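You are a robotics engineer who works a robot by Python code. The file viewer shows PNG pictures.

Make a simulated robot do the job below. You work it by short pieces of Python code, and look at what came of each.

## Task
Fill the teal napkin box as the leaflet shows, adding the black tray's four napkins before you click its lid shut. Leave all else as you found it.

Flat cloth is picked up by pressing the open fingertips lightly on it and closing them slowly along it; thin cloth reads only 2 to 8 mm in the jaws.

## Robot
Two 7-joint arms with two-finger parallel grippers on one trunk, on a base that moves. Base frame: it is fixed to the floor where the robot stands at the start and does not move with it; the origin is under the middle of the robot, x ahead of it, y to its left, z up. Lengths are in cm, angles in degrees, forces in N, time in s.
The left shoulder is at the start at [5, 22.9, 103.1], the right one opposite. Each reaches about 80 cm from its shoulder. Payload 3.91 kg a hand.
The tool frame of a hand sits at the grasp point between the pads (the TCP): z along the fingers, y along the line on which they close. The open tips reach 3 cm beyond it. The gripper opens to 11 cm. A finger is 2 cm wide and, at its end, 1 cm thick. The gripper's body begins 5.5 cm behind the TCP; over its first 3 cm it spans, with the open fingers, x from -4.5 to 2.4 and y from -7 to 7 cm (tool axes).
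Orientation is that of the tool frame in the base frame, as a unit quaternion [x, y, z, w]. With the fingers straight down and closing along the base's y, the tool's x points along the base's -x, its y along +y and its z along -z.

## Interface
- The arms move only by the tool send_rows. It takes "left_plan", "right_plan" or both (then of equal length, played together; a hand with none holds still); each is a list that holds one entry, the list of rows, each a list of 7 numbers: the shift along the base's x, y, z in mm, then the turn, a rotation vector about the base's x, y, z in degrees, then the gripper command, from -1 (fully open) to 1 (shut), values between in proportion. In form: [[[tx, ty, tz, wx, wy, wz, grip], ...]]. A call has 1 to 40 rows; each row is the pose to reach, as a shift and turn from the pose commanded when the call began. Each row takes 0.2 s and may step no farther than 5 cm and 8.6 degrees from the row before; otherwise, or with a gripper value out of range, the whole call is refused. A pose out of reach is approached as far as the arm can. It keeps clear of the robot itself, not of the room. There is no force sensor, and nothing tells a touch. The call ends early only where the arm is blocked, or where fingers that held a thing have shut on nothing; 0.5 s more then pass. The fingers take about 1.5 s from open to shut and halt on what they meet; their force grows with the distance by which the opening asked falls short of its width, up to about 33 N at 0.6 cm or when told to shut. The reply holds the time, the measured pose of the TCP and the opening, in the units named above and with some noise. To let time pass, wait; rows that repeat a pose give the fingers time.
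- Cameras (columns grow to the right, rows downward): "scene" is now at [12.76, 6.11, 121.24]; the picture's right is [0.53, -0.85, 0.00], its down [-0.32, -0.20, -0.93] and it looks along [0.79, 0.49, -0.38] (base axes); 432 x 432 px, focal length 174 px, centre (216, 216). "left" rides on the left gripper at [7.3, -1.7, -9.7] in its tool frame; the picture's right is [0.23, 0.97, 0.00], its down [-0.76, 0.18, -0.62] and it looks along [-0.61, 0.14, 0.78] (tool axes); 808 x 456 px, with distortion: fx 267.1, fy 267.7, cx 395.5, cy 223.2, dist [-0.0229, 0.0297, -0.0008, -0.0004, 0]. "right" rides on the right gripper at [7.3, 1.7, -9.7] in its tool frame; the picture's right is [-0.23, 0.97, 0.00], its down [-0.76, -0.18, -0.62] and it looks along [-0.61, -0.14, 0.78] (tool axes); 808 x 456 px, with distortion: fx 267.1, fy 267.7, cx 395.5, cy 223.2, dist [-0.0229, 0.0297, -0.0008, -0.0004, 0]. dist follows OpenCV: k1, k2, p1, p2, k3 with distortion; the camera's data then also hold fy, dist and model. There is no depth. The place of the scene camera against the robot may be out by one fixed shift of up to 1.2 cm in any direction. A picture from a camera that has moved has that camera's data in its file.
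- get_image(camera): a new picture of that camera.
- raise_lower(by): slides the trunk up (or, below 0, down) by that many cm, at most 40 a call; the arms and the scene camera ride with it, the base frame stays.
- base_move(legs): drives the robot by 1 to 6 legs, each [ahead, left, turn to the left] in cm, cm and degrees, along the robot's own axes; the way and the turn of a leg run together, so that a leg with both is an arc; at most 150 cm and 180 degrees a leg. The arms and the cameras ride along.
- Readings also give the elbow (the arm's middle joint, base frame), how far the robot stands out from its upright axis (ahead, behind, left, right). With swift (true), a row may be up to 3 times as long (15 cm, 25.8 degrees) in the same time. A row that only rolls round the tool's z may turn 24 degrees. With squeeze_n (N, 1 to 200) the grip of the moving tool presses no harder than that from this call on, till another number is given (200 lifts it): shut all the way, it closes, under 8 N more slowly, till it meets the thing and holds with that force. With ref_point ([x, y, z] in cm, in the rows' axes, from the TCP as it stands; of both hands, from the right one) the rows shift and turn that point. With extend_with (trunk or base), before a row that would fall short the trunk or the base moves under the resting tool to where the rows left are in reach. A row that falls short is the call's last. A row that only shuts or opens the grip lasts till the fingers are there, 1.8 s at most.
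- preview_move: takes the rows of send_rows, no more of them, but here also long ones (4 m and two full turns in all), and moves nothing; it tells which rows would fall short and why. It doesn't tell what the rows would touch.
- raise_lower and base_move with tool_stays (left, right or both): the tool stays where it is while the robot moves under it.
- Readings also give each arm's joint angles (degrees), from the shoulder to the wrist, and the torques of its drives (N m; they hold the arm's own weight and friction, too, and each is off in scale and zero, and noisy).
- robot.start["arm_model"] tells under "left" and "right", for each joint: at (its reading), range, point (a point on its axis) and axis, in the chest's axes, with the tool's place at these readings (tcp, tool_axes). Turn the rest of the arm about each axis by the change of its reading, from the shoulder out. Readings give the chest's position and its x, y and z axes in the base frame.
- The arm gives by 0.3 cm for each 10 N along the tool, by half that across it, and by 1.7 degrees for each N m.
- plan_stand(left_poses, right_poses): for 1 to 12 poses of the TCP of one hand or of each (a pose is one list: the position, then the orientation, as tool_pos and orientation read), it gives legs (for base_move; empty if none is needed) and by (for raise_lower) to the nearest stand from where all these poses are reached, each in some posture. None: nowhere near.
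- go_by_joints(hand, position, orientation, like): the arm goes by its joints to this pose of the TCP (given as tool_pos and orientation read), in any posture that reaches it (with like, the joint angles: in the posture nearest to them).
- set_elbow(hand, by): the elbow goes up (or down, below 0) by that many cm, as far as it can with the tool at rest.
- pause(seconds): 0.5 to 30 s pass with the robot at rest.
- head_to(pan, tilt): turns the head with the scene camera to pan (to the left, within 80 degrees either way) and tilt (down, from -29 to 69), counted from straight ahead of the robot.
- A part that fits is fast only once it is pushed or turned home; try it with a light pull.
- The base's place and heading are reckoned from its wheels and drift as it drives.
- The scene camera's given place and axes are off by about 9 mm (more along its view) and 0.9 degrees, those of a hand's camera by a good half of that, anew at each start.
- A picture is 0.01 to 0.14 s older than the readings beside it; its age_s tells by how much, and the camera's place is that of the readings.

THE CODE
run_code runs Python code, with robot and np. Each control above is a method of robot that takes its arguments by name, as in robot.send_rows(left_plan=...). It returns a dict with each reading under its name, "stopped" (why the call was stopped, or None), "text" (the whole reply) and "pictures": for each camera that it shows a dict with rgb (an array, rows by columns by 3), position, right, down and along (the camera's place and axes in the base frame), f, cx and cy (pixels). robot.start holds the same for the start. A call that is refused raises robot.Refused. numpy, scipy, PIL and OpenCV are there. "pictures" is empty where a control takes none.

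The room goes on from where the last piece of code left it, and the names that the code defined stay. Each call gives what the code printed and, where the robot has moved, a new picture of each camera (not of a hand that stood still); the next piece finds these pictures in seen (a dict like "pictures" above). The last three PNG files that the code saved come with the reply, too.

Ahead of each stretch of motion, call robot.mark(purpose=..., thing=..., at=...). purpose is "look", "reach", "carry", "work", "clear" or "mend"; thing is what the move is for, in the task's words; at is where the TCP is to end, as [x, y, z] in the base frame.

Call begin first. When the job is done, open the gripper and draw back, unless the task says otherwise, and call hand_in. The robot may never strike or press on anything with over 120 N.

Request:
begin()

```text
The code runs in /workdir/runs/start0.
time: 0.0
left_tool_pos: [39.28, 37.61, 99.27]
left_orientation: [-0.002, 1.0, 0.001, -0.001]
left_grip_width: 11.0
left_joint angles: [-19.1, 118.3, 29.4, 105.1, 117.7, -90.1, 27.1]
left_joint torques: [6.82, 8.15, 5.38, -2.92, 0.03, -0.05, -0.13]
left_elbow: [11.84, 49.56, 117.37]
right_tool_pos: [48.05, -1.23, 99.9]
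right_orientation: [0.0, 1.0, 0.0, -0.001]
right_grip_width: 10.97
right_joint angles: [100.7, 10.8, -76.0, 75.7, -83.4, 107.9, -112.7]
right_joint torques: [13.2, -0.09, 6.17, 0.15, -0.07, 0.17, 0.07]
right_elbow: [35.07, -26.99, 109.56]
trunk travel left (down, up): [-25.1, 25.2]
robot x, y, heading: [0.05, -0.14, 0.3]
stands out: [52.5, 29.5, 56.9, 33.5]
chest position: [-0.16, -0.01, 103.25]
chest axes: [[1.0, 0.0, 0.0], [0.0, 1.0, 0.0], [0.0, 0.0, 1.0]]
head pan, tilt: [31.9, 22.2]
at 0 s; pictures: scene, right, left
```

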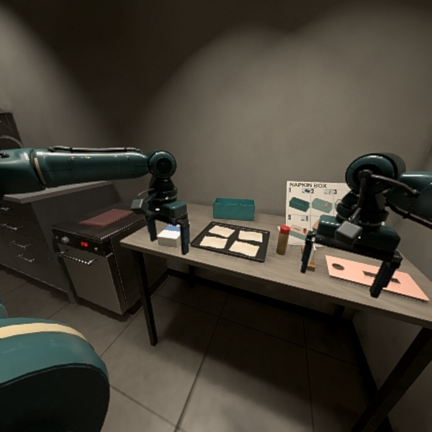

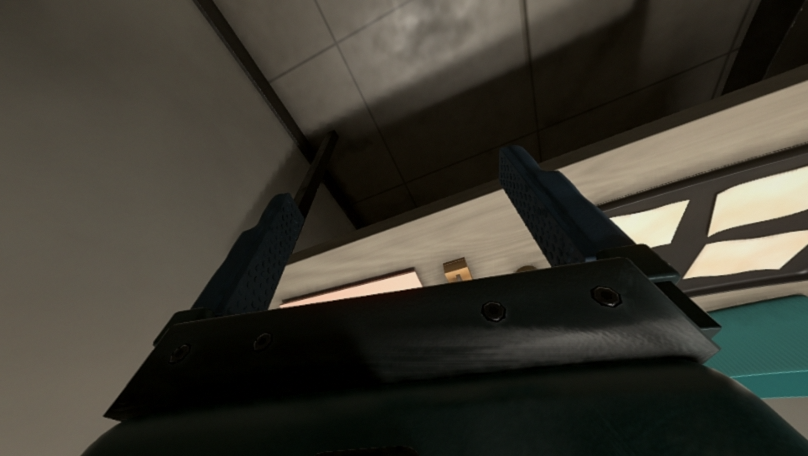

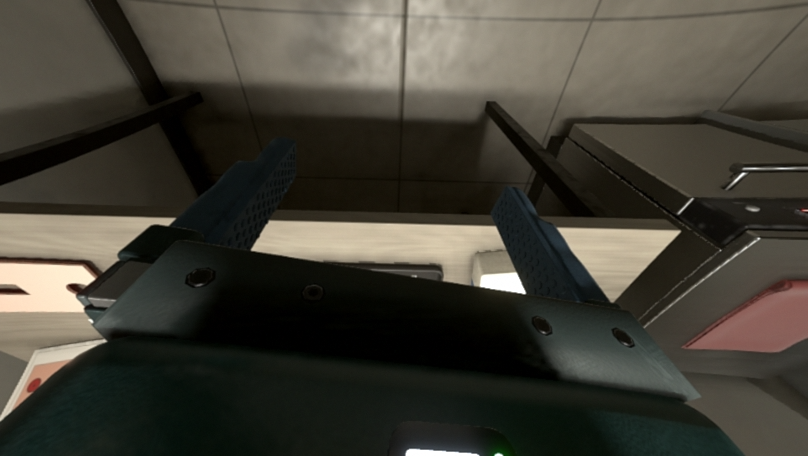

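```python
import cv2
from PIL import Image
print(robot.start.keys())
for k,v in robot.start.items():
    if k not in('pictures','text'): print(k,v)
p=robot.start['pictures']['scene']
print({k:v for k,v in p.items() if k!='rgb'})
im=Image.fromarray(p['rgb']).crop((110,160,432,330)).resize((322*5,170*5),Image.LANCZOS); im.save('a.png')
im=Image.fromarray(p['rgb']).crop((270,170,370,270)).resize((1000,1000),Image.LANCZOS); im.save('b.png')
```

```text
dict_keys(['stopped', 'text', 'time', 'left_tool_pos', 'left_orientation', 'left_grip_width', 'left_joint angles', 'left_joint torques', 'left_elbow', 'right_tool_pos', 'right_orientation', 'right_grip_width', 'right_joint angles', 'right_joint torques', 'right_elbow', 'trunk travel left (down, up)', 'robot x, y, heading', 'stands out', 'chest position', 'chest axes', 'head pan, tilt', 'pictures', 'arm_model'])
stopped None
time 0.0
left_tool_pos [39.28, 37.61, 99.27]
left_orientation [-0.002, 1.0, 0.001, -0.001]
left_grip_width 11.0
left_joint angles [-19.1, 118.3, 29.4, 105.1, 117.7, -90.1, 27.1]
left_joint torques [6.82, 8.15, 5.38, -2.92, 0.03, -0.05, -0.13]
left_elbow [11.84, 49.56, 117.37]
right_tool_pos [48.05, -1.23, 99.9]
right_orientation [0.0, 1.0, 0.0, -0.001]
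right_grip_width 10.97
right_joint angles [100.7, 10.8, -76.0, 75.7, -83.4, 107.9, -112.7]
right_joint torques [13.2, -0.09, 6.17, 0.15, -0.07, 0.17, 0.07]
right_elbow [35.07, -26.99, 109.56]
trunk travel left (down, up) [-25.1, 25.2]
robot x, y, heading [0.05, -0.14, 0.3]
stands out [52.5, 29.5, 56.9, 33.5]
chest position [-0.16, -0.01, 103.25]
chest axes [[1.0, 0.0, 0.0], [0.0, 1.0, 0.0], [0.0, 0.0, 1.0]]
head pan, tilt [31.9, 22.2]
arm_model {'left': {'at': [-19.08, 118.33, 29.39, 105.11, 117.7, -90.12, 27.09], 'range': [[-66.0, 170.0], [-23.0, 147.0], [-147.0, 147.0], [2.0, 144.0], [-164.0, 164.0], [-115.0, 115.0], [-172.0, 172.0]], 'point': [[5.0, 16.46, 0.0], [5.0, 22.9, 0.0], [6.44, 31.09, 4.17], [11.74, 49.72, 14.15], [21.09, 46.94, 15.1], [39.27, 37.67, 15.15], [39.27, 37.68, 9.65]], 'axis': [[0.0, -1.0, 0.0], [0.9451, 0.0, -0.3268], [-0.1551, -0.8802, -0.4485], [0.2131, 0.4135, -0.8852], [-0.8909, 0.4542, -0.0023], [-0.4542, -0.8909, -0.0004], [-0.0004, -0.0002, 1.0]], 'slides': [False, False, False, False, False, False, False], 'tcp': [39.27, 37.68, -3.85], 'tool_axes': [[-1.0, -0.0014, -0.0004], [-0.0014, 1.0, 0.0002], [0.0004, 0.0002, -1.0]]}, 'right': {'at': [100.72, 10.75, -76.03, 75.67, -83.37, 107.91, -112.74], 'range': [[-66.0, 170.0], [-23.0, 147.0], [-147.0, 147.0], [2.0, 144.0], [-164.0, 164.0], [-115.0, 115.0], [-172.0, 172.0]], 'point': [[5.0, -16.46, 0.0], [5.0, -22.9, 0.0], [13.98, -24.64, 1.7], [35.19, -26.78, 6.21], [40.53, -19.19, 9.38], [48.03, -1.28, 15.66], [48.03, -1.28, 10.16]], 'axis': [[0.0, -1.0, 0.0], [0.1861, 0.0, -0.9825], [0.9653, -0.1866, 0.1828], [-0.2248, -0.2371, 0.9451], [0.3678, 0.8775, 0.3076], [-0.9222, 0.3866, -0.0001], [0.0002, 0.0001, -1.0]], 'slides': [False, False, False, False, False, False, False], 'tcp': [48.03, -1.28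, -3.34], 'tool_axes': [[-1.0, 0.0, -0.0002], [0.0, 1.0, 0.0001], [0.0002, 0.0001, -1.0]]}}
{'position': array([ 12.76,   6.11, 121.24]), 'right': array([ 0.5282, -0.8491,  0.    ]), 'down': array([-0.3211, -0.1997, -0.9257]), 'along': array([ 0.7861,  0.489 , -0.3782]), 'f': 173.8, 'cx': 216.0, 'cy': 216.0, 'age_s': 0.112}
at 0 s; pictures: a.png, b.png
```

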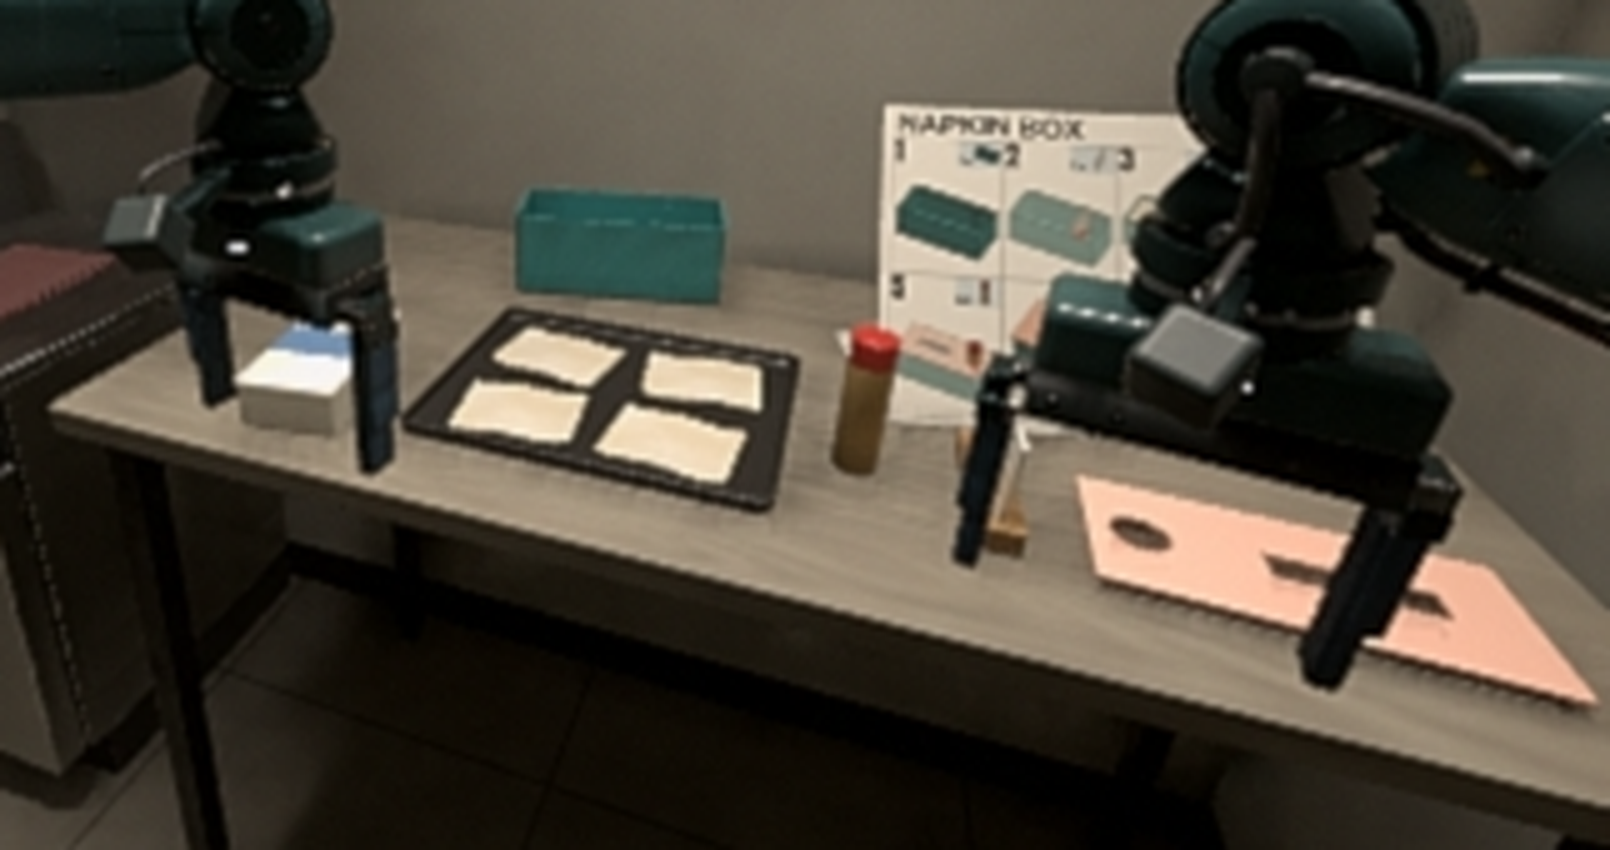

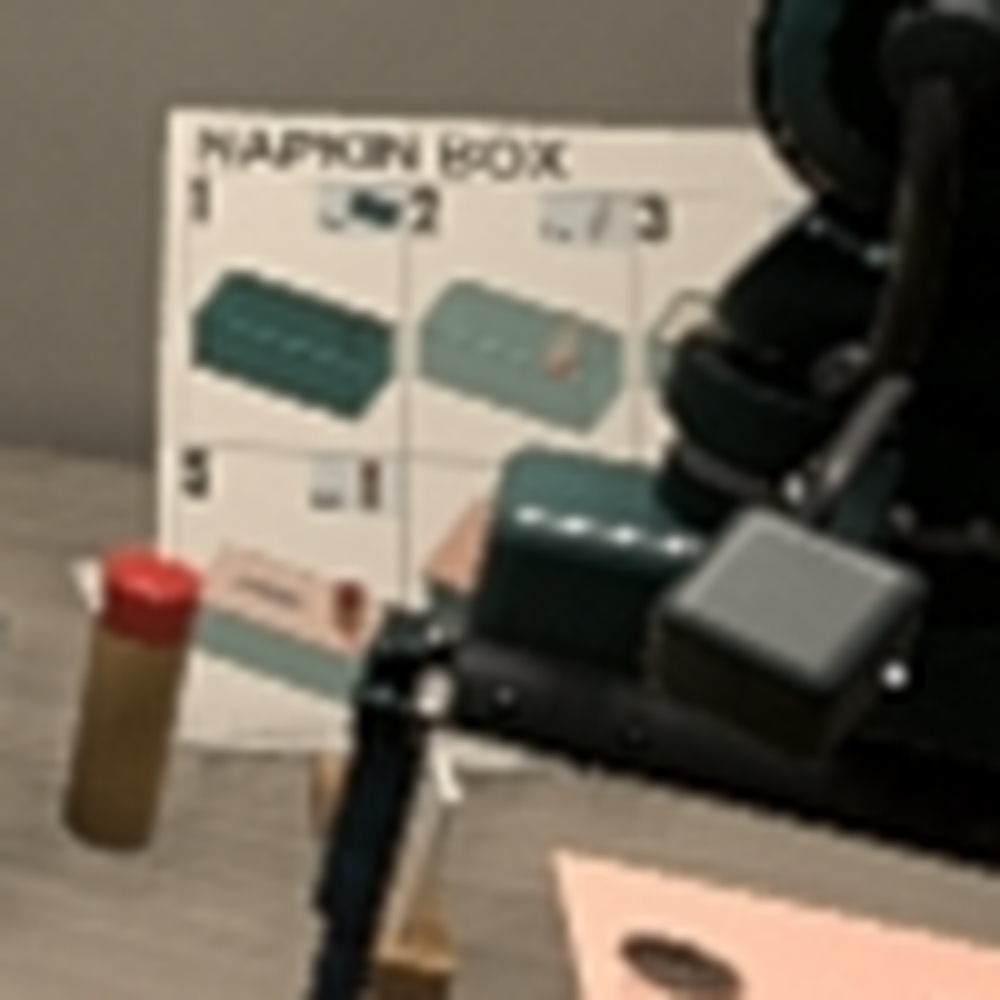

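```python
from scipy.spatial.transform import Rotation as Rot
def Kof(p): return np.array([[p['f'],0,p['cx']],[0,p.get('fy',p['f']),p['cy']],[0,0,1.]])
def Rc(p): return np.array([p['right'],p['down'],p['along']]).T
def ray(p,u,v):
    d=np.array(p.get('dist',[0]*5),float)
    x=cv2.undistortPoints(np.array([[[u,v]]],float),Kof(p),d)[0,0]
    r=Rc(p)@np.array([x[0],x[1],1]); return np.array(p['position'],float), r/np.linalg.norm(r)
def onz(p,u,v,z):
    o,r=ray(p,u,v); return o+r*(z-o[2])/r[2]
def proj(p,X):
    X=np.atleast_2d(np.array(X,float)); c=(X-np.array(p['position']))@Rc(p)
    uv,_=cv2.projectPoints(c,np.zeros(3),np.zeros(3),Kof(p),np.array(p.get('dist',[0]*5),float)); return uv[:,0]
def tri(*obs):
    A=np.zeros((3,3));b=np.zeros(3);L=[]
    for p,u,v in obs:
        o,r=ray(p,u,v);M=np.eye(3)-np.outer(r,r);A+=M;b+=M@o;L.append((o,M))
    X=np.linalg.solve(A,b); return X,[round(float(np.linalg.norm(M@(X-o))),2) for o,M in L]
def crop(p,box,s,name,grid=True):
    rgb=p['rgb'] if isinstance(p,dict) else p
    x0,y0,x1,y1=box
    im=np.array(Image.fromarray(rgb).crop(box).resize((int((x1-x0)*s),int((y1-y0)*s)),Image.BICUBIC))
    if grid:
        st=10 if s>=5 else (20 if s>=3 else 50)
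        for x in range((x0//st+1)*st,x1,st):
            X=int((x-x0+.5)*s); cv2.line(im,(X,0),(X,8),(255,255,0),1); cv2.putText(im,str(x),(X-12,20),0,0.4,(255,255,0),1)
        for y in range((y0//st+1)*st,y1,st):
            Y=int((y-y0+.5)*s); cv2.line(im,(0,Y),(8,Y),(255,255,0),1); cv2.putText(im,str(y),(10,Y+4),0,0.4,(255,255,0),1)
    Image.fromarray(im).save(name)
np.set_printoptions(precision=2,suppress=True)
S0=robot.start['pictures']
for k in S0: print(k,{a:b for a,b in S0[k].items() if a!='rgb'})
s,l,r=S0['scene'],S0['left'],S0['right']
print('table corner',tri((s,120,241),(l,681,231)))
print('lid corner',tri((s,329.5,275.5),(r,415,271),(l,83,264)))
print('tray corner',tri((s,191,245),(l,442,266)))
crop(l,(0,150,808,456),2,'a.png');crop(r,(250,130,808,456),3,'b.png')
```

```text
scene {'position': array([ 12.76,   6.11, 121.24]), 'right': array([ 0.53, -0.85,  0.  ]), 'down': array([-0.32, -0.2 , -0.93]), 'along': array([ 0.79,  0.49, -0.38]), 'f': 173.8, 'cx': 216.0, 'cy': 216.0, 'age_s': 0.112}
right {'position': array([ 40.71,   0.33, 109.5 ]), 'right': array([ 0.23,  0.97, -0.  ]), 'down': array([ 0.76, -0.18,  0.62]), 'along': array([ 0.61, -0.14, -0.78]), 'f': 267.1, 'cx': 395.5, 'cy': 223.2, 'fy': 267.7, 'dist': array([-0.02,  0.03, -0.  , -0.  ,  0.  ]), 'model': 'radial', 'age_s': 0.091}
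left {'position': array([ 31.94,  35.96, 108.98]), 'right': array([-0.23,  0.97,  0.  ]), 'down': array([0.76, 0.18, 0.62]), 'along': array([ 0.61,  0.14, -0.78]), 'f': 267.1, 'cx': 395.5, 'cy': 223.2, 'fy': 267.7, 'dist': array([-0.02,  0.03, -0.  , -0.  ,  0.  ]), 'model': 'radial', 'age_s': 0.097}
table corner (array([43.59, 70.59, 86.14]), [0.38, 0.38])
lid corner (array([72.67, -2.92, 80.71]), [1.2, 1.18, 0.26])
tray corner (array([62.2 , 50.39, 80.13]), [0.82, 0.82])
at 0 s; pictures: a.png, b.png
```

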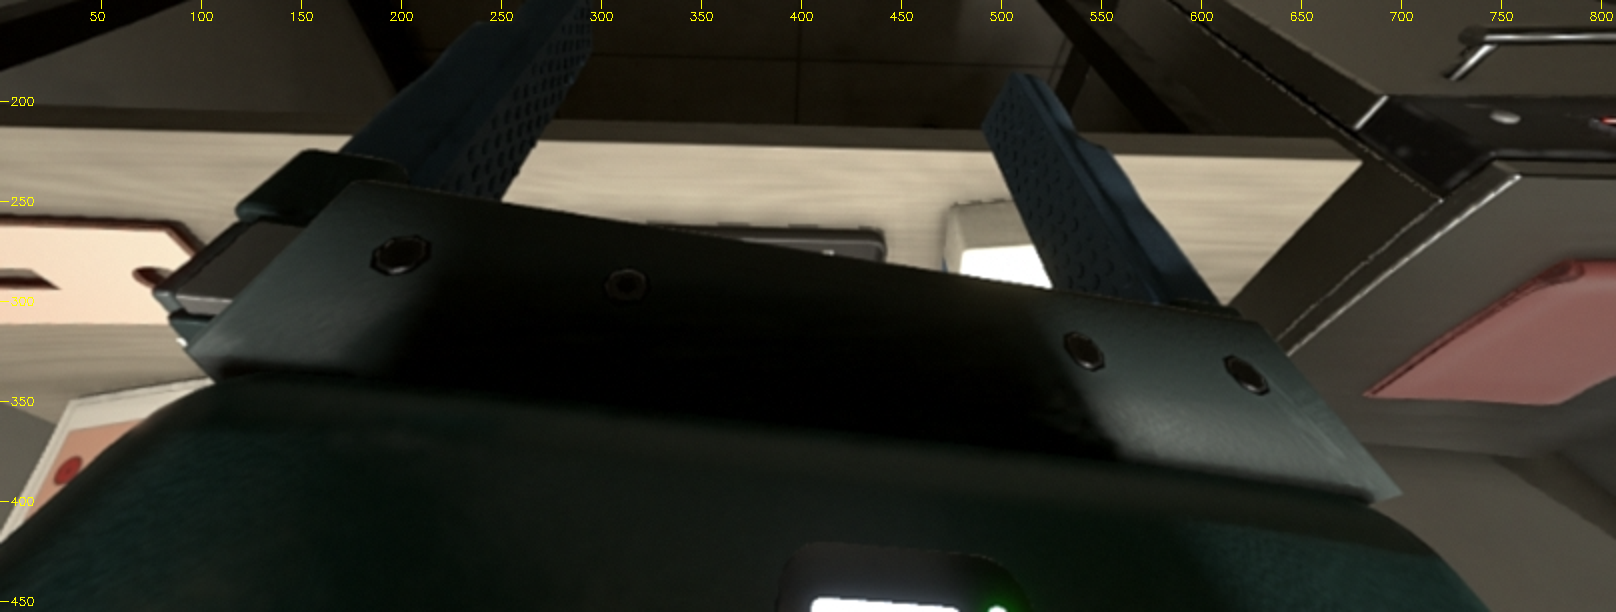

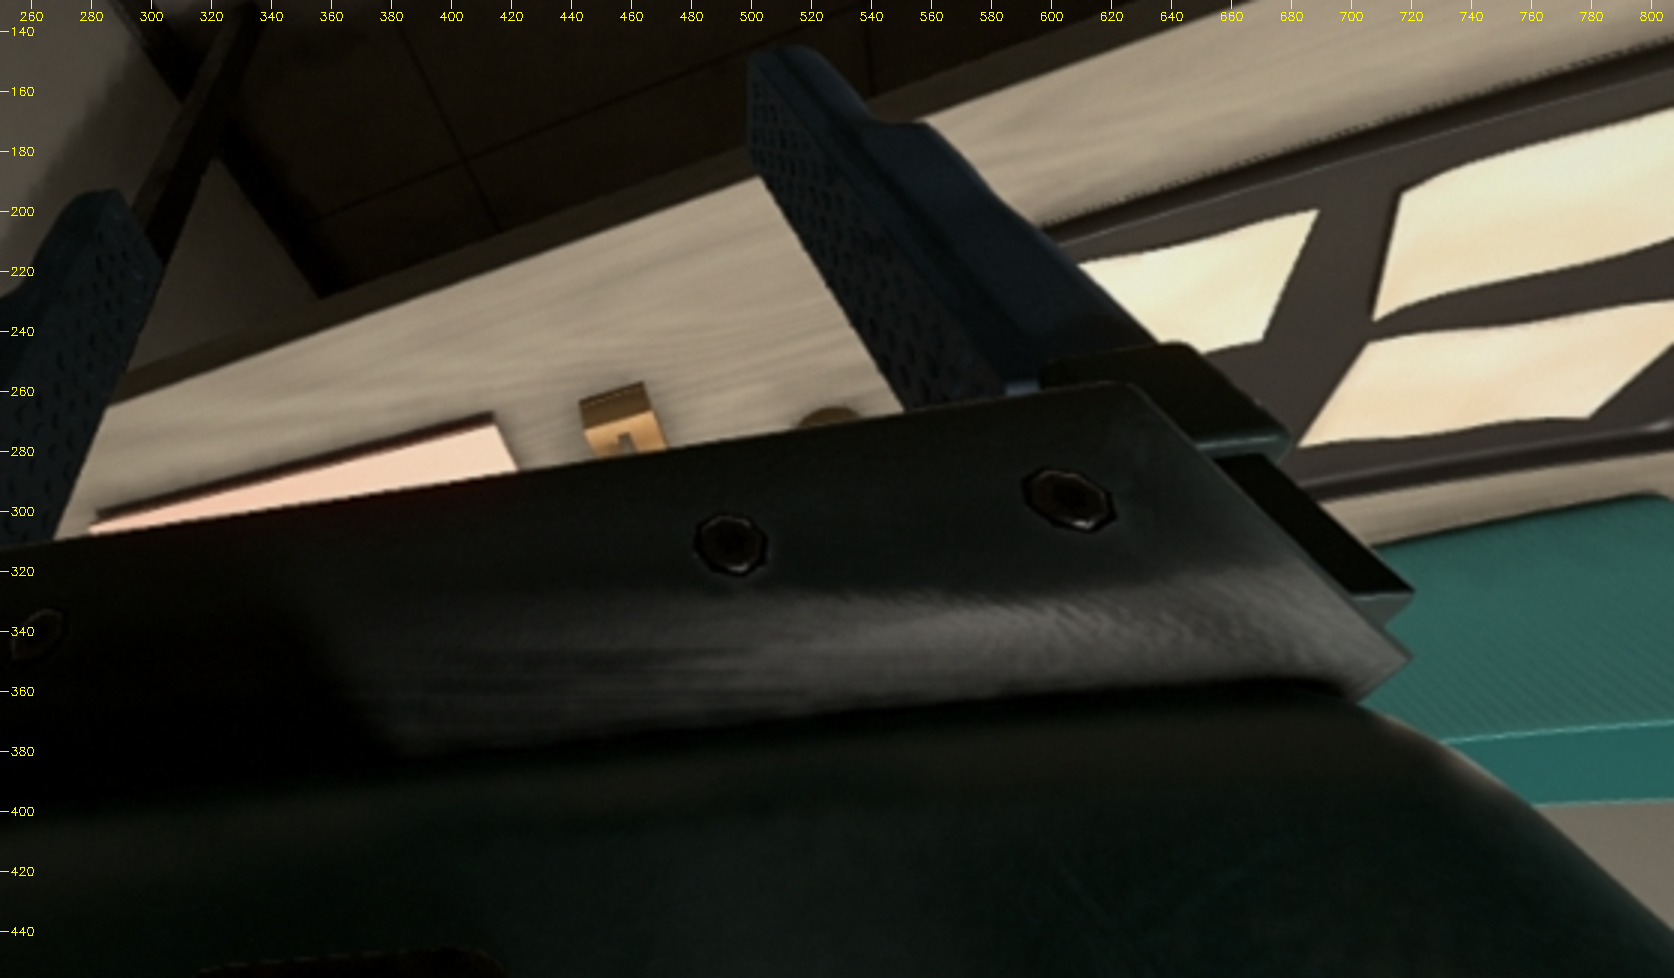

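```python
def sc(x,y): return 110+x/5-.4,160+y/5-.4
print('nap', tri((s,*sc(628,403)),(r,670,242)), tri((s,*sc(596,448)),(r,689,199)), tri((s,*sc(572,442)),(r,716,194)), tri((s,*sc(588,395)),(r,707,236)), tri((s,*sc(627,350)),(r,682,278)),tri((s,*sc(530,326)),(r,779,268)))
for z in (76,78,80):
    print('z',z)
    for n,xy in dict(tabcorner=(50,405),tabedge=(1610,805),boxL=(517,291),boxR=(720,302),tray1=(402,427),tray2=(770,510),tray3=(800,358),tray4=(510,308),jar=(855,470),lid1=(1098,577),lid2=(1078,476),lid3=(1490,567),lid4=(1597,700),leafL=(890,425),stand=(1005,555),wall=(800,272)).items():
        print(n,onz(s,*sc(*xy),z))
    print('l tab',onz(l,681,231,z),onz(l,400,222,z),onz(l,5,213,z),'r',onz(r,400,224,z),onz(r,700,120,z))
    print('l tray',onz(l,442,266,z),'lid',onz(l,83,264,z),onz(r,415,271,z),onz(r,279,305,z))
```

```text
nap (array([79.18, 36.51, 78.4 ]), [0.66, 0.66]) (array([70.18, 35.17, 78.82]), [0.62, 0.62]) (array([69.47, 37.22, 79.29]), [0.48, 0.48]) (array([78.39, 40.48, 78.65]), [0.5, 0.5]) (array([89.15, 41.57, 78.49]), [0.64, 0.64]) (array([89.01, 53.84, 78.35]), [0.65, 0.65])
z 76
tabcorner [52.53 88.88 76.  ]
tabedge [ 73.13 -27.    76.  ]
boxL [103.02  64.63  76.  ]
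boxR [113.88  40.16  76.  ]
tray1 [68.26 55.6  76.  ]
tray2 [74.42 20.97 76.  ]
tray3 [103.5   26.77  76.  ]
tray4 [97.82 62.34 76.  ]
jar [84.16 16.29 76.  ]
lid1 [79.47 -2.5  76.  ]
lid2 [93.69 -0.78 76.  ]
lid3 [ 96.57 -27.9   76.  ]
lid4 [ 83.02 -29.47  76.  ]
leafL [93.84 15.18 76.  ]
stand [78.54  3.68 76.  ]
wall [130.02  34.35  76.  ]
l tab [48.7  86.85 76.  ] [57.14 42.6  76.  ] [ 68.65 -13.33  76.  ] r [67.03 -5.09 76.  ] [59.6  33.54 76.  ]
l tray [65.26 52.44 76.  ] lid [78.99 -9.26 76.  ] [78.66 -4.79 76.  ] [ 82.8  -35.03  76.  ]
z 78
tabcorner [50.77 85.22 78.  ]
tabedge [ 70.46 -25.53  78.  ]
boxL [99.03 62.04 78.  ]
boxR [109.41  38.66  78.  ]
tray1 [65.81 53.41 78.  ]
tray2 [71.7  20.32 78.  ]
tray3 [99.48 25.86 78.  ]
tray4 [94.05 59.86 78.  ]
jar [81.   15.84 78.  ]
lid1 [76.52 -2.12 78.  ]
lid2 [90.11 -0.48 78.  ]
lid3 [ 92.87 -26.4   78.  ]
lid4 [ 79.92 -27.9   78.  ]
leafL [90.26 14.78 78.  ]
stand [75.63  3.79 78.  ]
wall [124.84  33.1   78.  ]
l tab [47.69 83.76 78.  ] [55.61 42.2  78.  ] [ 66.42 -10.34  78.  ] r [65.46 -4.77 78.  ] [58.47 31.56 78.  ]
l tray [63.24 51.44 78.  ] lid [76.14 -6.52 78.  ] [76.39 -4.49 78.  ] [ 80.29 -32.92  78.  ]
z 80
tabcorner [49.02 81.56 80.  ]
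tabedge [ 67.79 -24.07  80.  ]
boxL [95.04 59.45 80.  ]
boxR [104.94  37.15  80.  ]
tray1 [63.36 51.22 80.  ]
tray2 [68.97 19.66 80.  ]
tray3 [95.47 24.94 80.  ]
tray4 [90.29 57.37 80.  ]
jar [77.85 15.39 80.  ]
lid1 [73.57 -1.74 80.  ]
lid2 [86.54 -0.17 80.  ]
lid3 [ 89.16 -24.89  80.  ]
lid4 [ 76.81 -26.33  80.  ]
leafL [86.67 14.38 80.  ]
stand [72.72  3.9  80.  ]
wall [119.66  31.85  80.  ]
l tab [46.67 80.68 80.  ] [54.09 41.8  80.  ] [64.19 -7.35 80.  ] r [63.89 -4.45 80.  ] [57.35 29.57 80.  ]
l tray [61.22 50.44 80.  ] lid [73.28 -3.78 80.  ] [74.13 -4.18 80.  ] [ 77.78 -30.81  80.  ]
at 0 s; pictures: none, as the robot has not moved
```

```python
print('box',tri((s,*sc(517,291)),(r,802,294)))
o,d=ray(s,287,181); print('leaf top',o+d*(92-o[0])/d[0],o+d*(98-o[0])/d[0])
def qdown(yaw): return (Rot.from_euler('z',yaw,degrees=True)*Rot.from_quat([0,1,0,0])).as_quat().tolist()
for kw in (dict(left_poses=[[108,52,90]+qdown(11)]),dict(right_poses=[[108,52,90]+qdown(11)]),dict(right_poses=[[108,52,90]+qdown(101)]),dict(right_poses=[[108,52,90]+qdown(11),[84,-16,81]+qdown(11)]),dict(right_poses=[[84,-16,81]+qdown(11)])):
    try:
        a=robot.plan_stand(**kw); print(kw,a)
    except Exception as e: print(e)
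print([m for m in dir(robot) if not m.startswith('_')])
```

```text
box (array([98.32, 61.64, 77.68]), [0.62, 0.62])
leaf top [ 92.    19.66 106.99] [ 98.    20.68 105.91]
{'left_poses': [[108, 52, 90, -0.09584575252022398, 0.9953961983671789, 0.0, 0.0]]} {'stopped': None, 'text': 'legs: [[37.5, 22.5, 0.0], [0.0, 0.0, -60.0]]\nby: 0.0', 'legs': [[37.5, 22.5, 0.0], [0.0, 0.0, -60.0]], 'by': 0.0, 'pictures': {}}
{'right_poses': [[108, 52, 90, -0.09584575252022398, 0.9953961983671789, 0.0, 0.0]]} {'stopped': None, 'text': 'legs: [[37.5, 22.5, 0.0], [0.0, 0.0, 90.0]]\nby: 0.0', 'legs': [[37.5, 22.5, 0.0], [0.0, 0.0, 90.0]], 'by': 0.0, 'pictures': {}}
{'right_poses': [[108, 52, 90, -0.77162458338772, 0.636078220277764, 0.0, 0.0]]} {'stopped': None, 'text': 'legs: [[37.5, 22.5, 0.0], [0.0, 0.0, 90.0]]\nby: 0.0', 'legs': [[37.5, 22.5, 0.0], [0.0, 0.0, 90.0]], 'by': 0.0, 'pictures': {}}
{'right_poses': [[108, 52, 90, -0.09584575252022398, 0.9953961983671789, 0.0, 0.0], [84, -16, 81, -0.09584575252022398, 0.9953961983671789, 0.0, 0.0]]} {'stopped': None, 'text': 'legs: [[37.5, 22.5, 0.0], [0.0, 0.0, 90.0]]\nby: 0.0', 'legs': [[37.5, 22.5, 0.0], [0.0, 0.0, 90.0]], 'by': 0.0, 'pictures': {}}
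{'right_poses': [[84, -16, 81, -0.09584575252022398, 0.9953961983671789, 0.0, 0.0]]} {'stopped': None, 'text': 'legs: [[30.0, 7.5, 0.0]]\nby: 0.0', 'legs': [[30.0, 7.5, 0.0]], 'by': 0.0, 'pictures': {}}
['Refused', 'start']
at 0 s; pictures: scene
```

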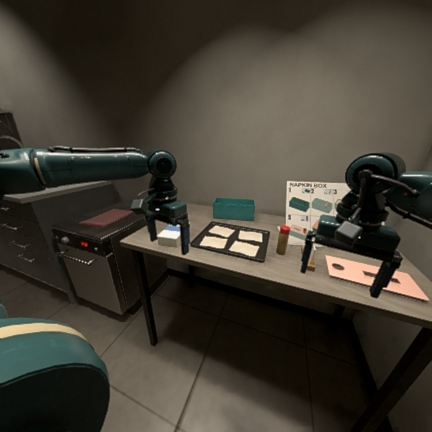

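```python
AM=robot.start['arm_model']
last=dict(robot.start)
CMD={}
def sync(h=None):
    for k in ([h] if h else ['left','right']):
        g=CMD[k][2] if k in CMD else -1
        CMD[k]=[np.array(last[k+'_tool_pos'],float),Rot.from_quat(last[k+'_orientation']),g]
sync()
def G(w): return float(np.clip(1-2*w/11.,-1,1))
R0=Rot.from_quat([0,1,0,0])
def ori(yaw,pitch=0,roll=0):
    # pitch>0: fingers point ahead (along yaw)
    return Rot.from_euler('z',yaw,degrees=True)*Rot.from_euler('y',-pitch,degrees=True)*Rot.from_euler('x',roll,degrees=True)*R0
def mkrows(h,wps,v=3.5,w=7.0,blend=True):
    # wps: list of (pos,rot,grip); None keeps. One flowing path with eased ends
    p0,r0,g0=CMD[h]; P=[p0];Rs=[r0];Gs=[g0]
    for p,r_,g in wps:
        P.append(P[-1] if p is None else np.array(p,float));Rs.append(Rs[-1] if r_ is None else r_);Gs.append(Gs[-1] if g is None else g)
    L=[max(np.linalg.norm(P[i+1]-P[i])/v,np.degrees((Rs[i+1]*Rs[i].inv()).magnitude())/w,1e-3) for i in range(len(wps))]
    T=np.r_[0,np.cumsum(L)]
    n=max(1,int(np.ceil(T[-1]+(1 if T[-1]>1.5 else 0))))
    sp=np.ones(n); 
    if n>2: sp[0]=sp[-1]=.5
    ts=np.cumsum(sp)/sp.sum()*T[-1]
    out=[]
    for t in ts:
        i=min(np.searchsorted(T,t-1e-9)-1,len(wps)-1);i=max(i,0);a=(t-T[i])/L[i]
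        out.append((P[i]+(P[i+1]-P[i])*a,Rot.from_rotvec((Rs[i+1]*Rs[i].inv()).as_rotvec()*a)*Rs[i],Gs[i]+(Gs[i+1]-Gs[i])*a))
    return out
def torows(h,poses):
    p0,r0,g0=CMD[h]
    return [[*map(float,(p-p0)*10),*map(float,np.degrees((r_*r0.inv()).as_rotvec())),float(np.clip(g,-1,1))] for p,r_,g in poses]
def show(a,hs=('right',)):
    print('t',a.get('time'),'stopped',a['stopped'])
    for h in hs:
        print(h,a[h+'_tool_pos'],a[h+'_orientation'],'w',a[h+'_grip_width'],'err',np.array(a[h+'_tool_pos'])-CMD[h][0],np.degrees((Rot.from_quat(a[h+'_orientation'])*CMD[h][1].inv()).as_rotvec()))
        print('  q',a[h+'_joint angles'],'tau',a[h+'_joint torques'],'elbow',a[h+'_elbow'],'chest',a['chest position'])
LOG=[]
def play(h,poses,**kw):
    global last
    a=robot.send_rows(**{h+'_plan':[torows(h,poses)]},**kw)
    last.update(a); LOG.append({k:v for k,v in a.items() if k!='pictures'})
    CMD[h]=[np.array(poses[-1][0]),poses[-1][1],poses[-1][2]]
    show(a,(h,))
    if a['stopped']: print(a['text'])
    return a
def go(h,wps,v=3.5,w=7.0,**kw): return play(h,mkrows(h,wps,v,w),**kw)
def prev(h,wps,v=3.5,w=7.0):
    a=robot.preview_move(**{h+'_plan':[torows(h,mkrows(h,wps,v,w))]}); print(a['text']); return a
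def fk(h,q):
    m=AM[h];R=np.eye(3);t=np.zeros(3);pts=[]
    for i in range(7):
        p=np.array(m['point'][i]);ax=np.array(m['axis'][i]);ax=ax/np.linalg.norm(ax)
        pts.append(R@p+t)
        Ri=Rot.from_rotvec(ax*np.radians(q[i]-m['at'][i])).as_matrix()
        t=t+R@(p-Ri@p);R=R@Ri
    return R@np.array(m['tcp'])+t,R@np.array(m['tool_axes']).T,np.array(pts)
a=prev('right',[([69,2,104],ori(10,45),None)])
```

```text
every row is in reach
at 0 s; pictures: scene
```

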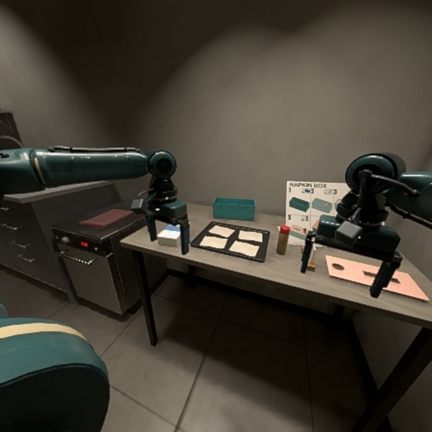

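```python
print(onz(l,35,349,78))
robot.mark(purpose="look",thing="leaflet",at=[71,-3,105.5])
a=go('right',[([71,-3,105.5],ori(3,52),None)])
L1=robot.get_image(camera='right')['pictures']['right']
crop(L1,(230,0,630,300),4,'a.png',False)
```

```text
[107.97 -26.7   78.  ]
t 2.3 stopped None
right [70.95, -3.03, 105.47] [-0.023, 0.898, 0.012, 0.439] w 10.97 err [-0.05 -0.03 -0.03] [ 0.08 -0.1  -0.03]
  q [104.8, 6.5, -88.9, 53.7, -117.9, 64.6, -129.4] tau [14.79, 0.77, 5.18, -0.05, -0.68, -0.44, 0.1] elbow [35.0, -24.39, 111.2] chest [-0.16, -0.01, 103.3]
at 2 s; pictures: scene, right, a.png
```

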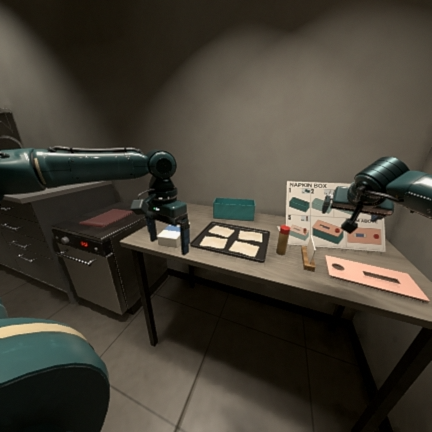

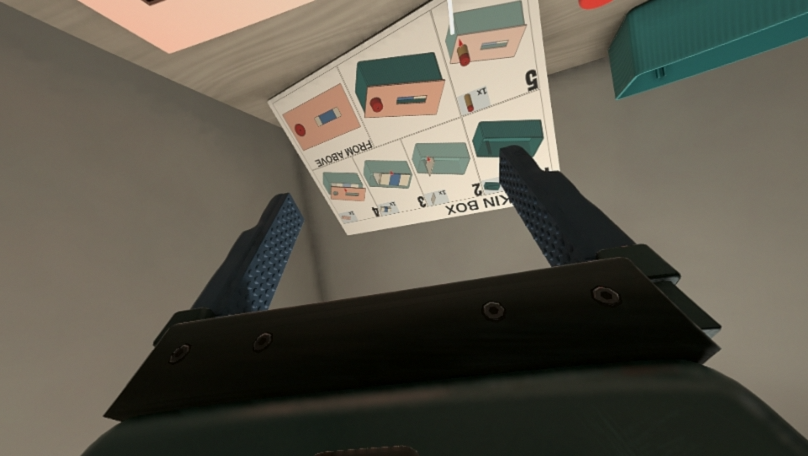

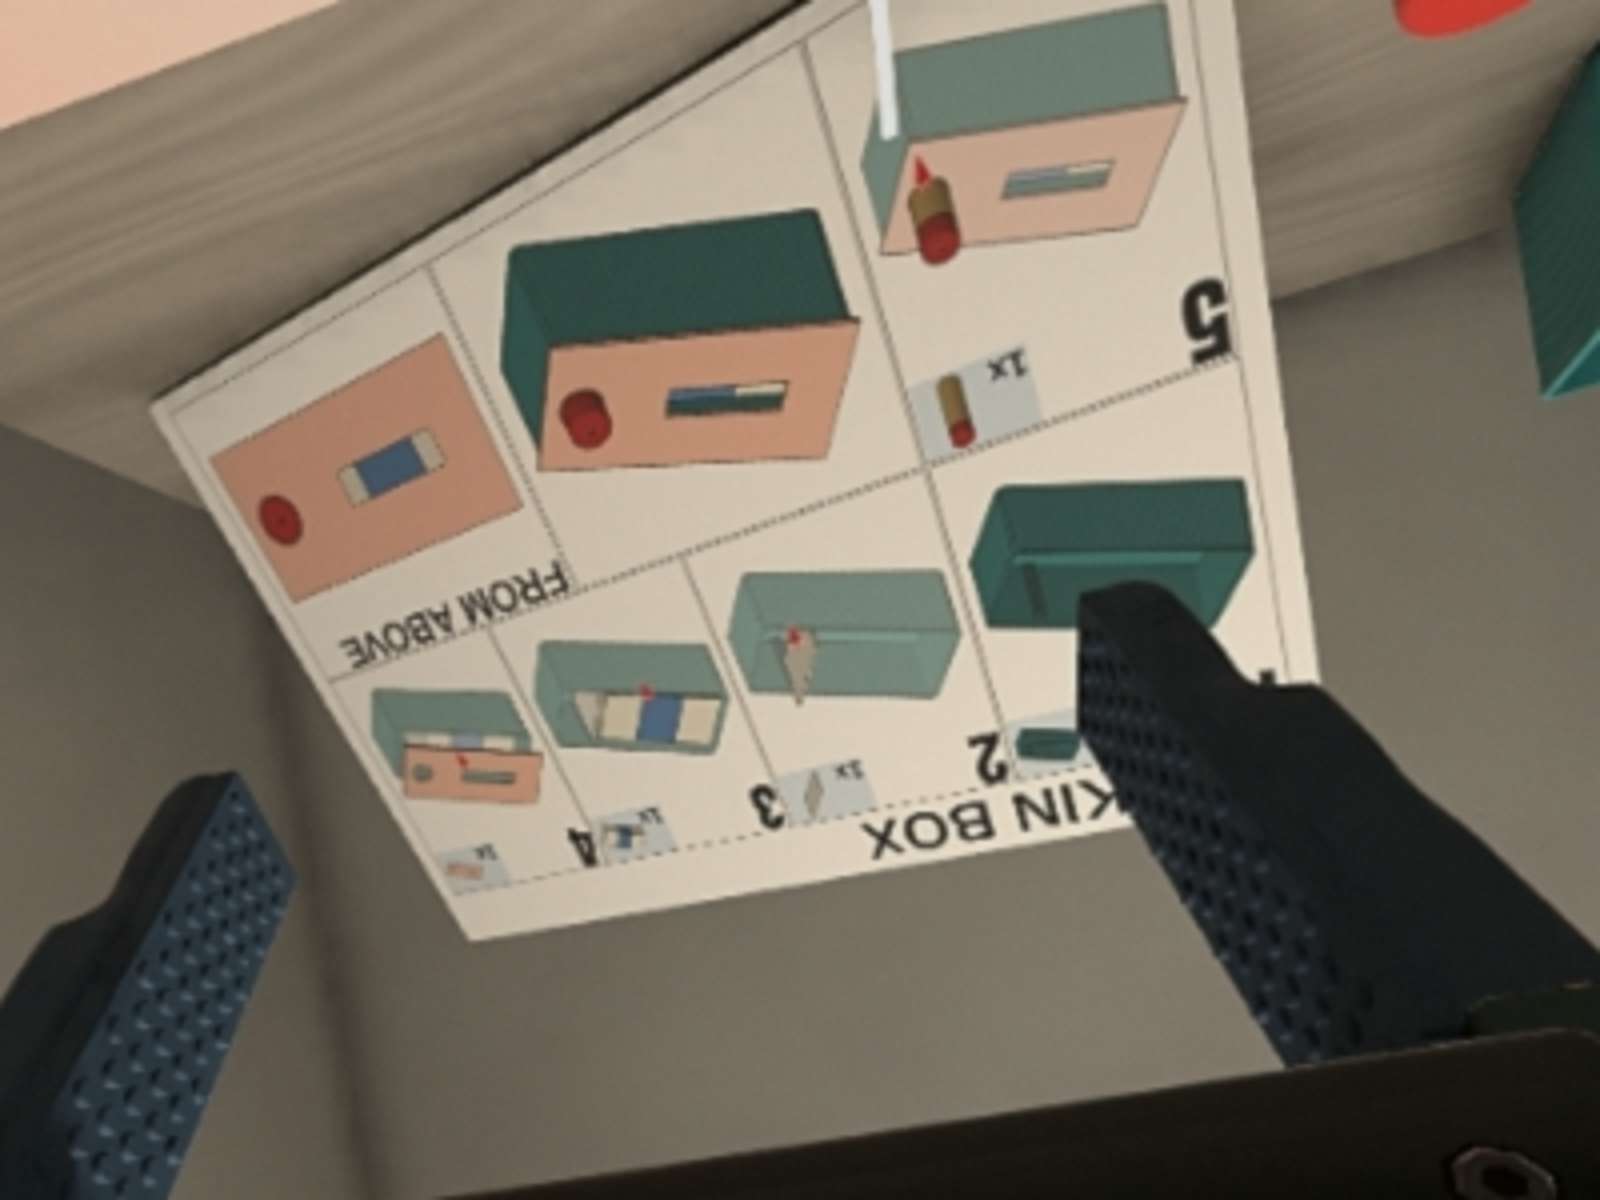

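```python
def snap(cam,n=4):
    ps=[robot.get_image(camera=cam)['pictures'][cam] for _ in range(n)]
    p=dict(ps[-1]); p['rgb']=np.clip(np.mean([q['rgb'].astype(float) for q in ps],0),0,255).astype(np.uint8)
    for k in('position','right','down','along'): p[k]=np.mean([q[k] for q in ps],0)
    return p
L1=snap('right',5);S1=snap('scene',5)
src=np.float32([[230+172/4,408/4],[230+452/4,893/4],[230+1240/4,357/4],[230+1010/4,776/4]])
dst=np.float32([[1540,1100],[1540,130],[60,615],[430,130]])
H=cv2.getPerspectiveTransform(src,dst)
Image.fromarray(cv2.warpPerspective(L1['rgb'],H,(1600,1150),flags=cv2.INTER_CUBIC)).save('a.png')
crop(L1,(590,0,808,120),7,'b.png')
crop(S1,(140,175,432,315),6,'c.png')
```

```text
at 2 s; pictures: a.png, b.png, c.png
```

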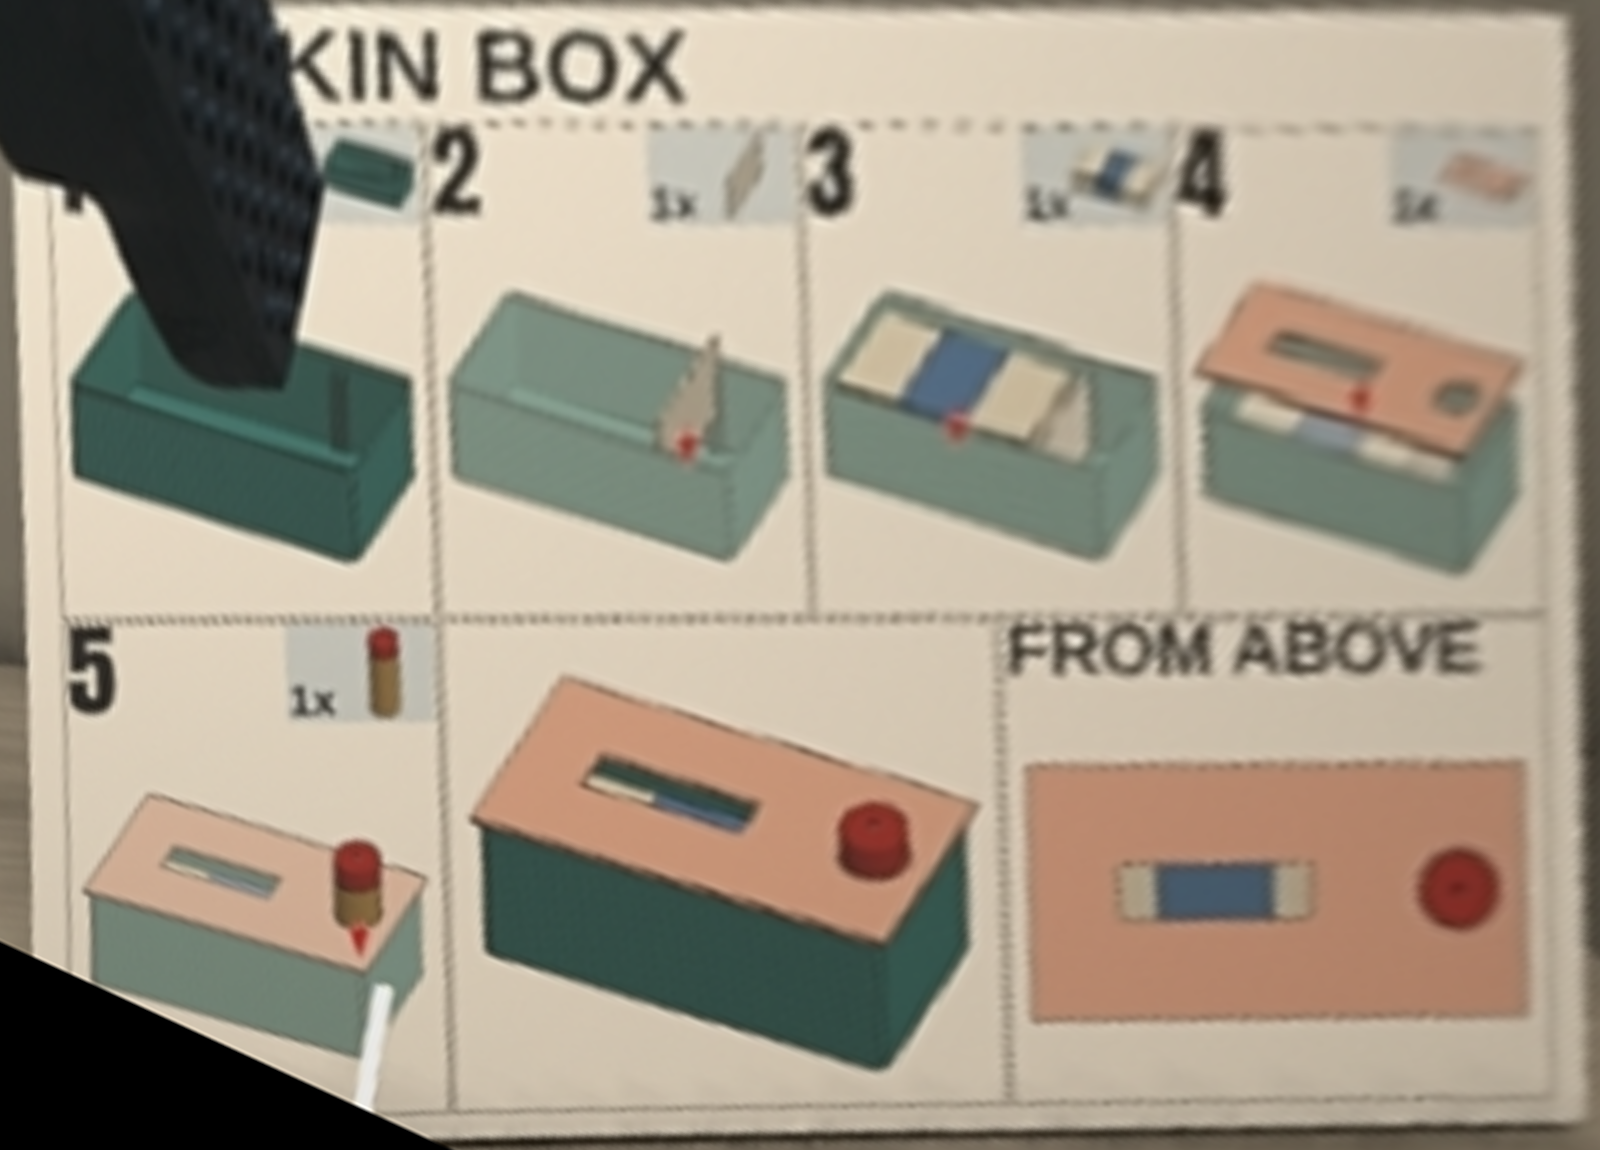

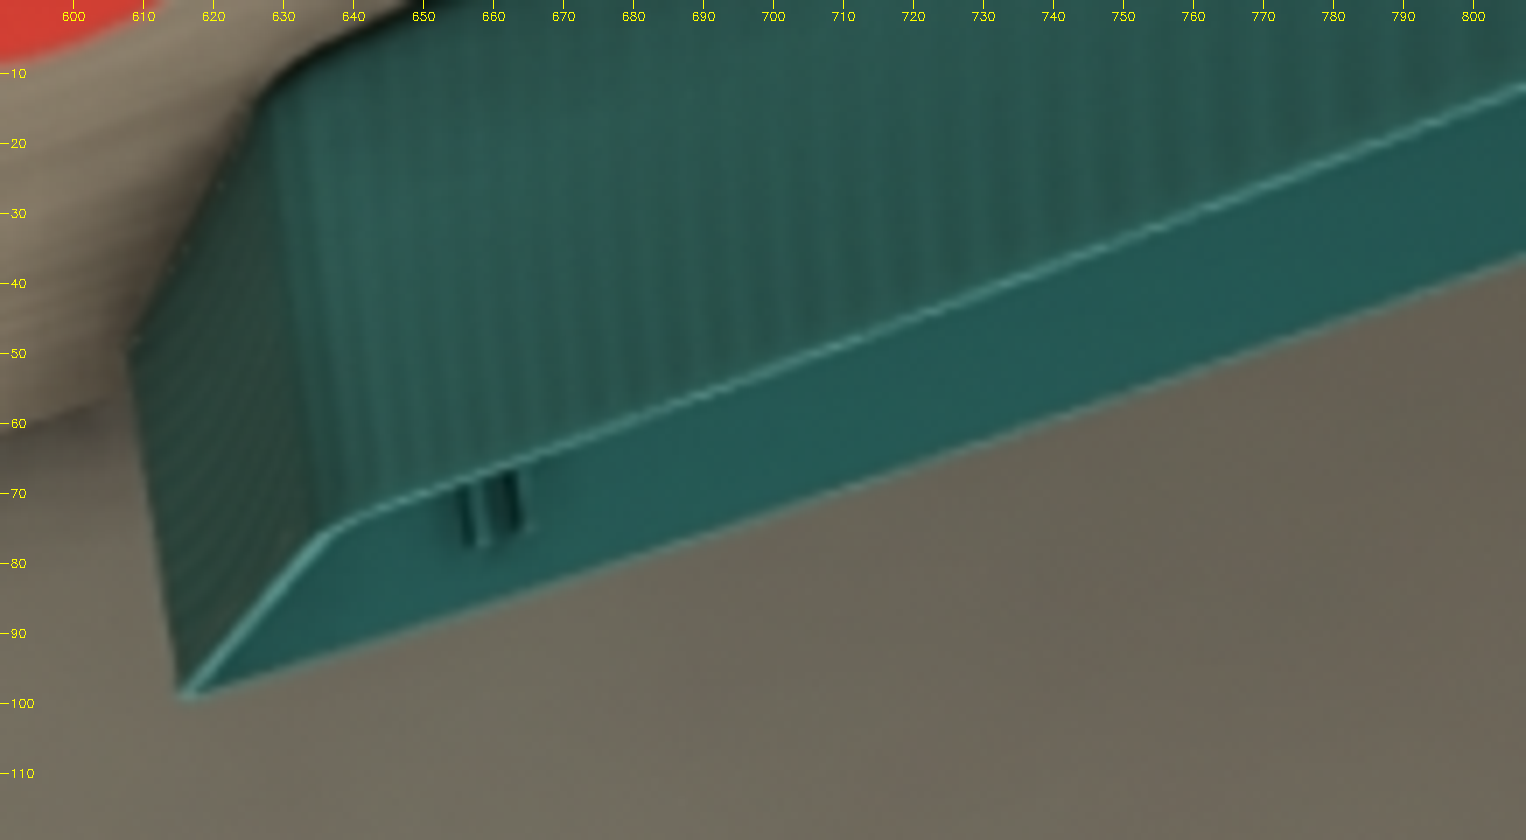

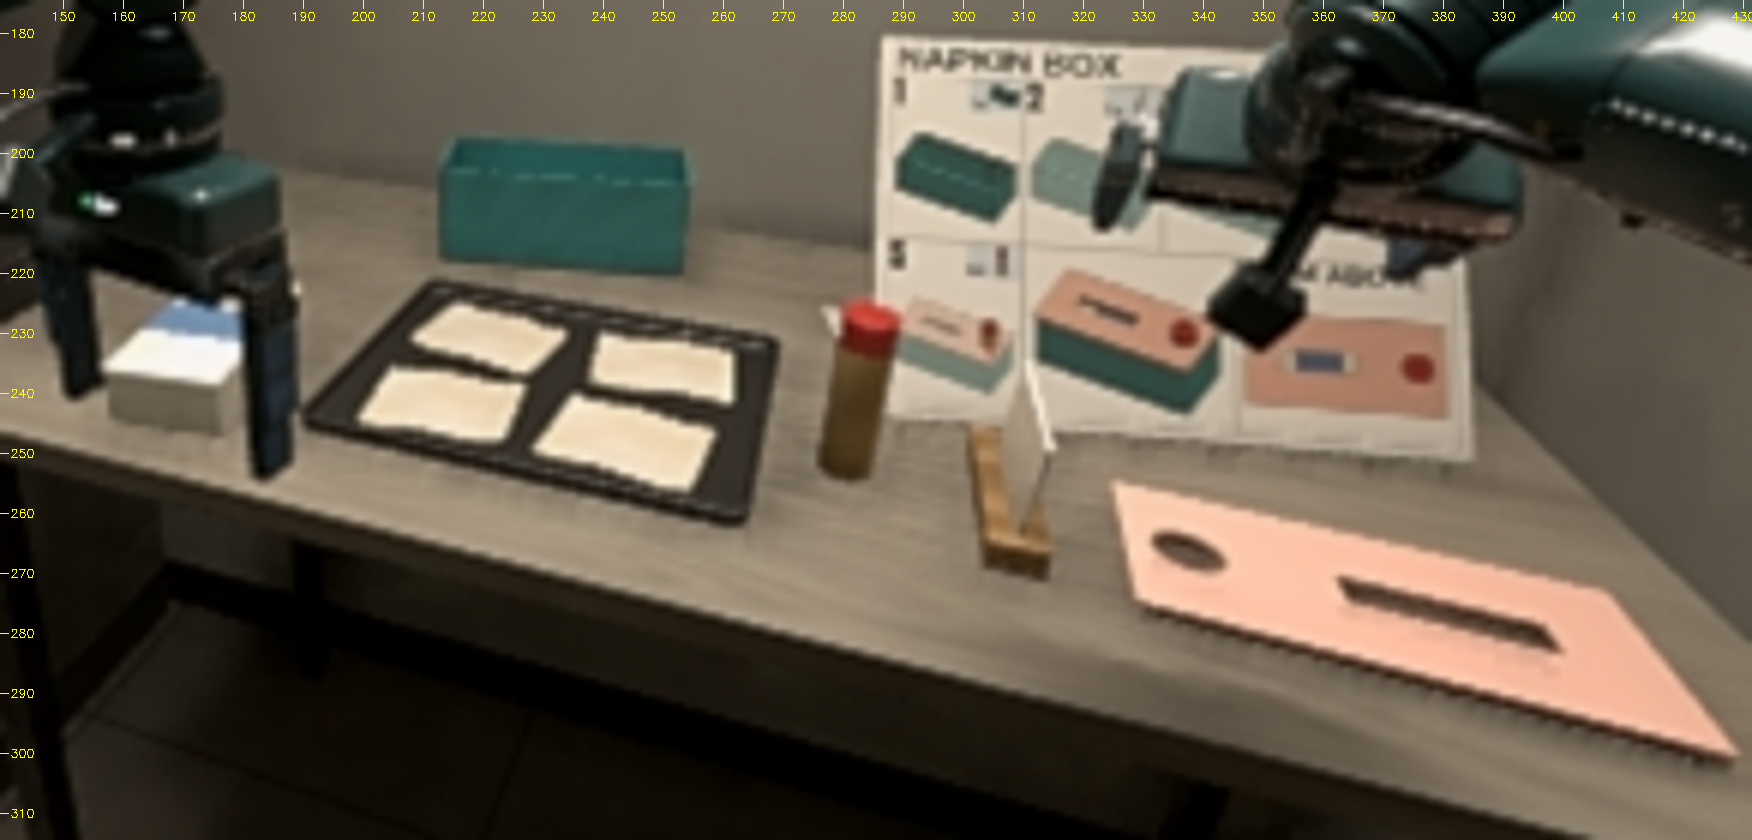

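```python
print('box top BR',tri((L1,615,99),(S1,253.4,199.3)))
print('box top FR',tri((L1,636,75),(S1,254.3,205.3)))
print('box bot FR',tri((L1,630,11),(S1,253,220)))
print('div top back',tri((L1,452,34),(S1,310.7,234.8)))
print('lid back R',tri((L1,169,54),(S1,407.5,273)))
print('leaf bot R',tri((L1,267.5,100.5),(S1,385,251)))
print('leaf 5 corner',tri((L1,540,89.3),(S1,287,214)))
for z in (88.5,):
    for uv in[(212.7,202.5),(254.3,205.3),(253.4,199.3),(215,197.5)]: print(onz(S1,*uv,z))
for uv in[(157.5,245),(176.5,247)]: print('pack bot',onz(S1,*uv,78))
for uv in[(156.5,236),(177,238.5),(189.5,222.5)]: print('pack top',onz(S1,*uv,82.3))
for uv in[(329,274.5),(324.7,254.7),(407.5,273),(429.5,300.3),(337.5,266.5),(362,270.5),(400,283)]: print('lid',onz(S1,*uv,79))
for uv in[(303,269.5),(314,271),(301,251)]: print('stand',onz(S1,*uv,78))
print('jar',onz(S1,280,252,78),'leafL',onz(S1,285,244,78))
```

```text
box top BR (array([120.36,  43.74,  87.84]), [0.02, 0.02])
box top FR (array([108.62,  38.76,  87.97]), [0.06, 0.06])
box bot FR (array([107.84,  38.47,  78.29]), [0.36, 0.36])
div top back (array([92.18,  6.24, 84.38]), [0.4, 0.4])
lid back R (array([ 83.53, -23.03,  84.09]), [1.06, 1.06])
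leaf bot R (array([ 92.57, -18.59,  85.67]), [0.89, 0.89])
leaf 5 corner (array([99.  , 18.49, 90.05]), [0.26, 0.26])
[98.54 61.87 88.5 ]
[106.94  38.19  88.5 ]
[118.3   43.02  88.5 ]
[108.62  66.53  88.5 ]
pack bot [57.85 66.38 78.  ]
pack bot [61.27 57.62 78.  ]
pack top [58.48 66.99 82.3 ]
pack top [61.78 57.29 82.3 ]
pack top [78.28 63.83 82.3 ]
lid [75.39 -1.88 79.  ]
lid [88.4  -0.15 79.  ]
lid [ 91.09 -25.66  79.  ]
lid [ 78.16 -27.17  79.  ]
lid [82.17 -4.52 79.  ]
lid [ 84.2  -12.04  79.  ]
lid [ 83.04 -21.91  79.  ]
stand [74.89  6.27 78.  ]
stand [76.13  2.69 78.  ]
stand [87.89  8.68 78.  ]
jar [82.2  16.36 78.  ] leafL [90.27 15.94 78.  ]
at 2 s; pictures: none, as the robot has not moved
```

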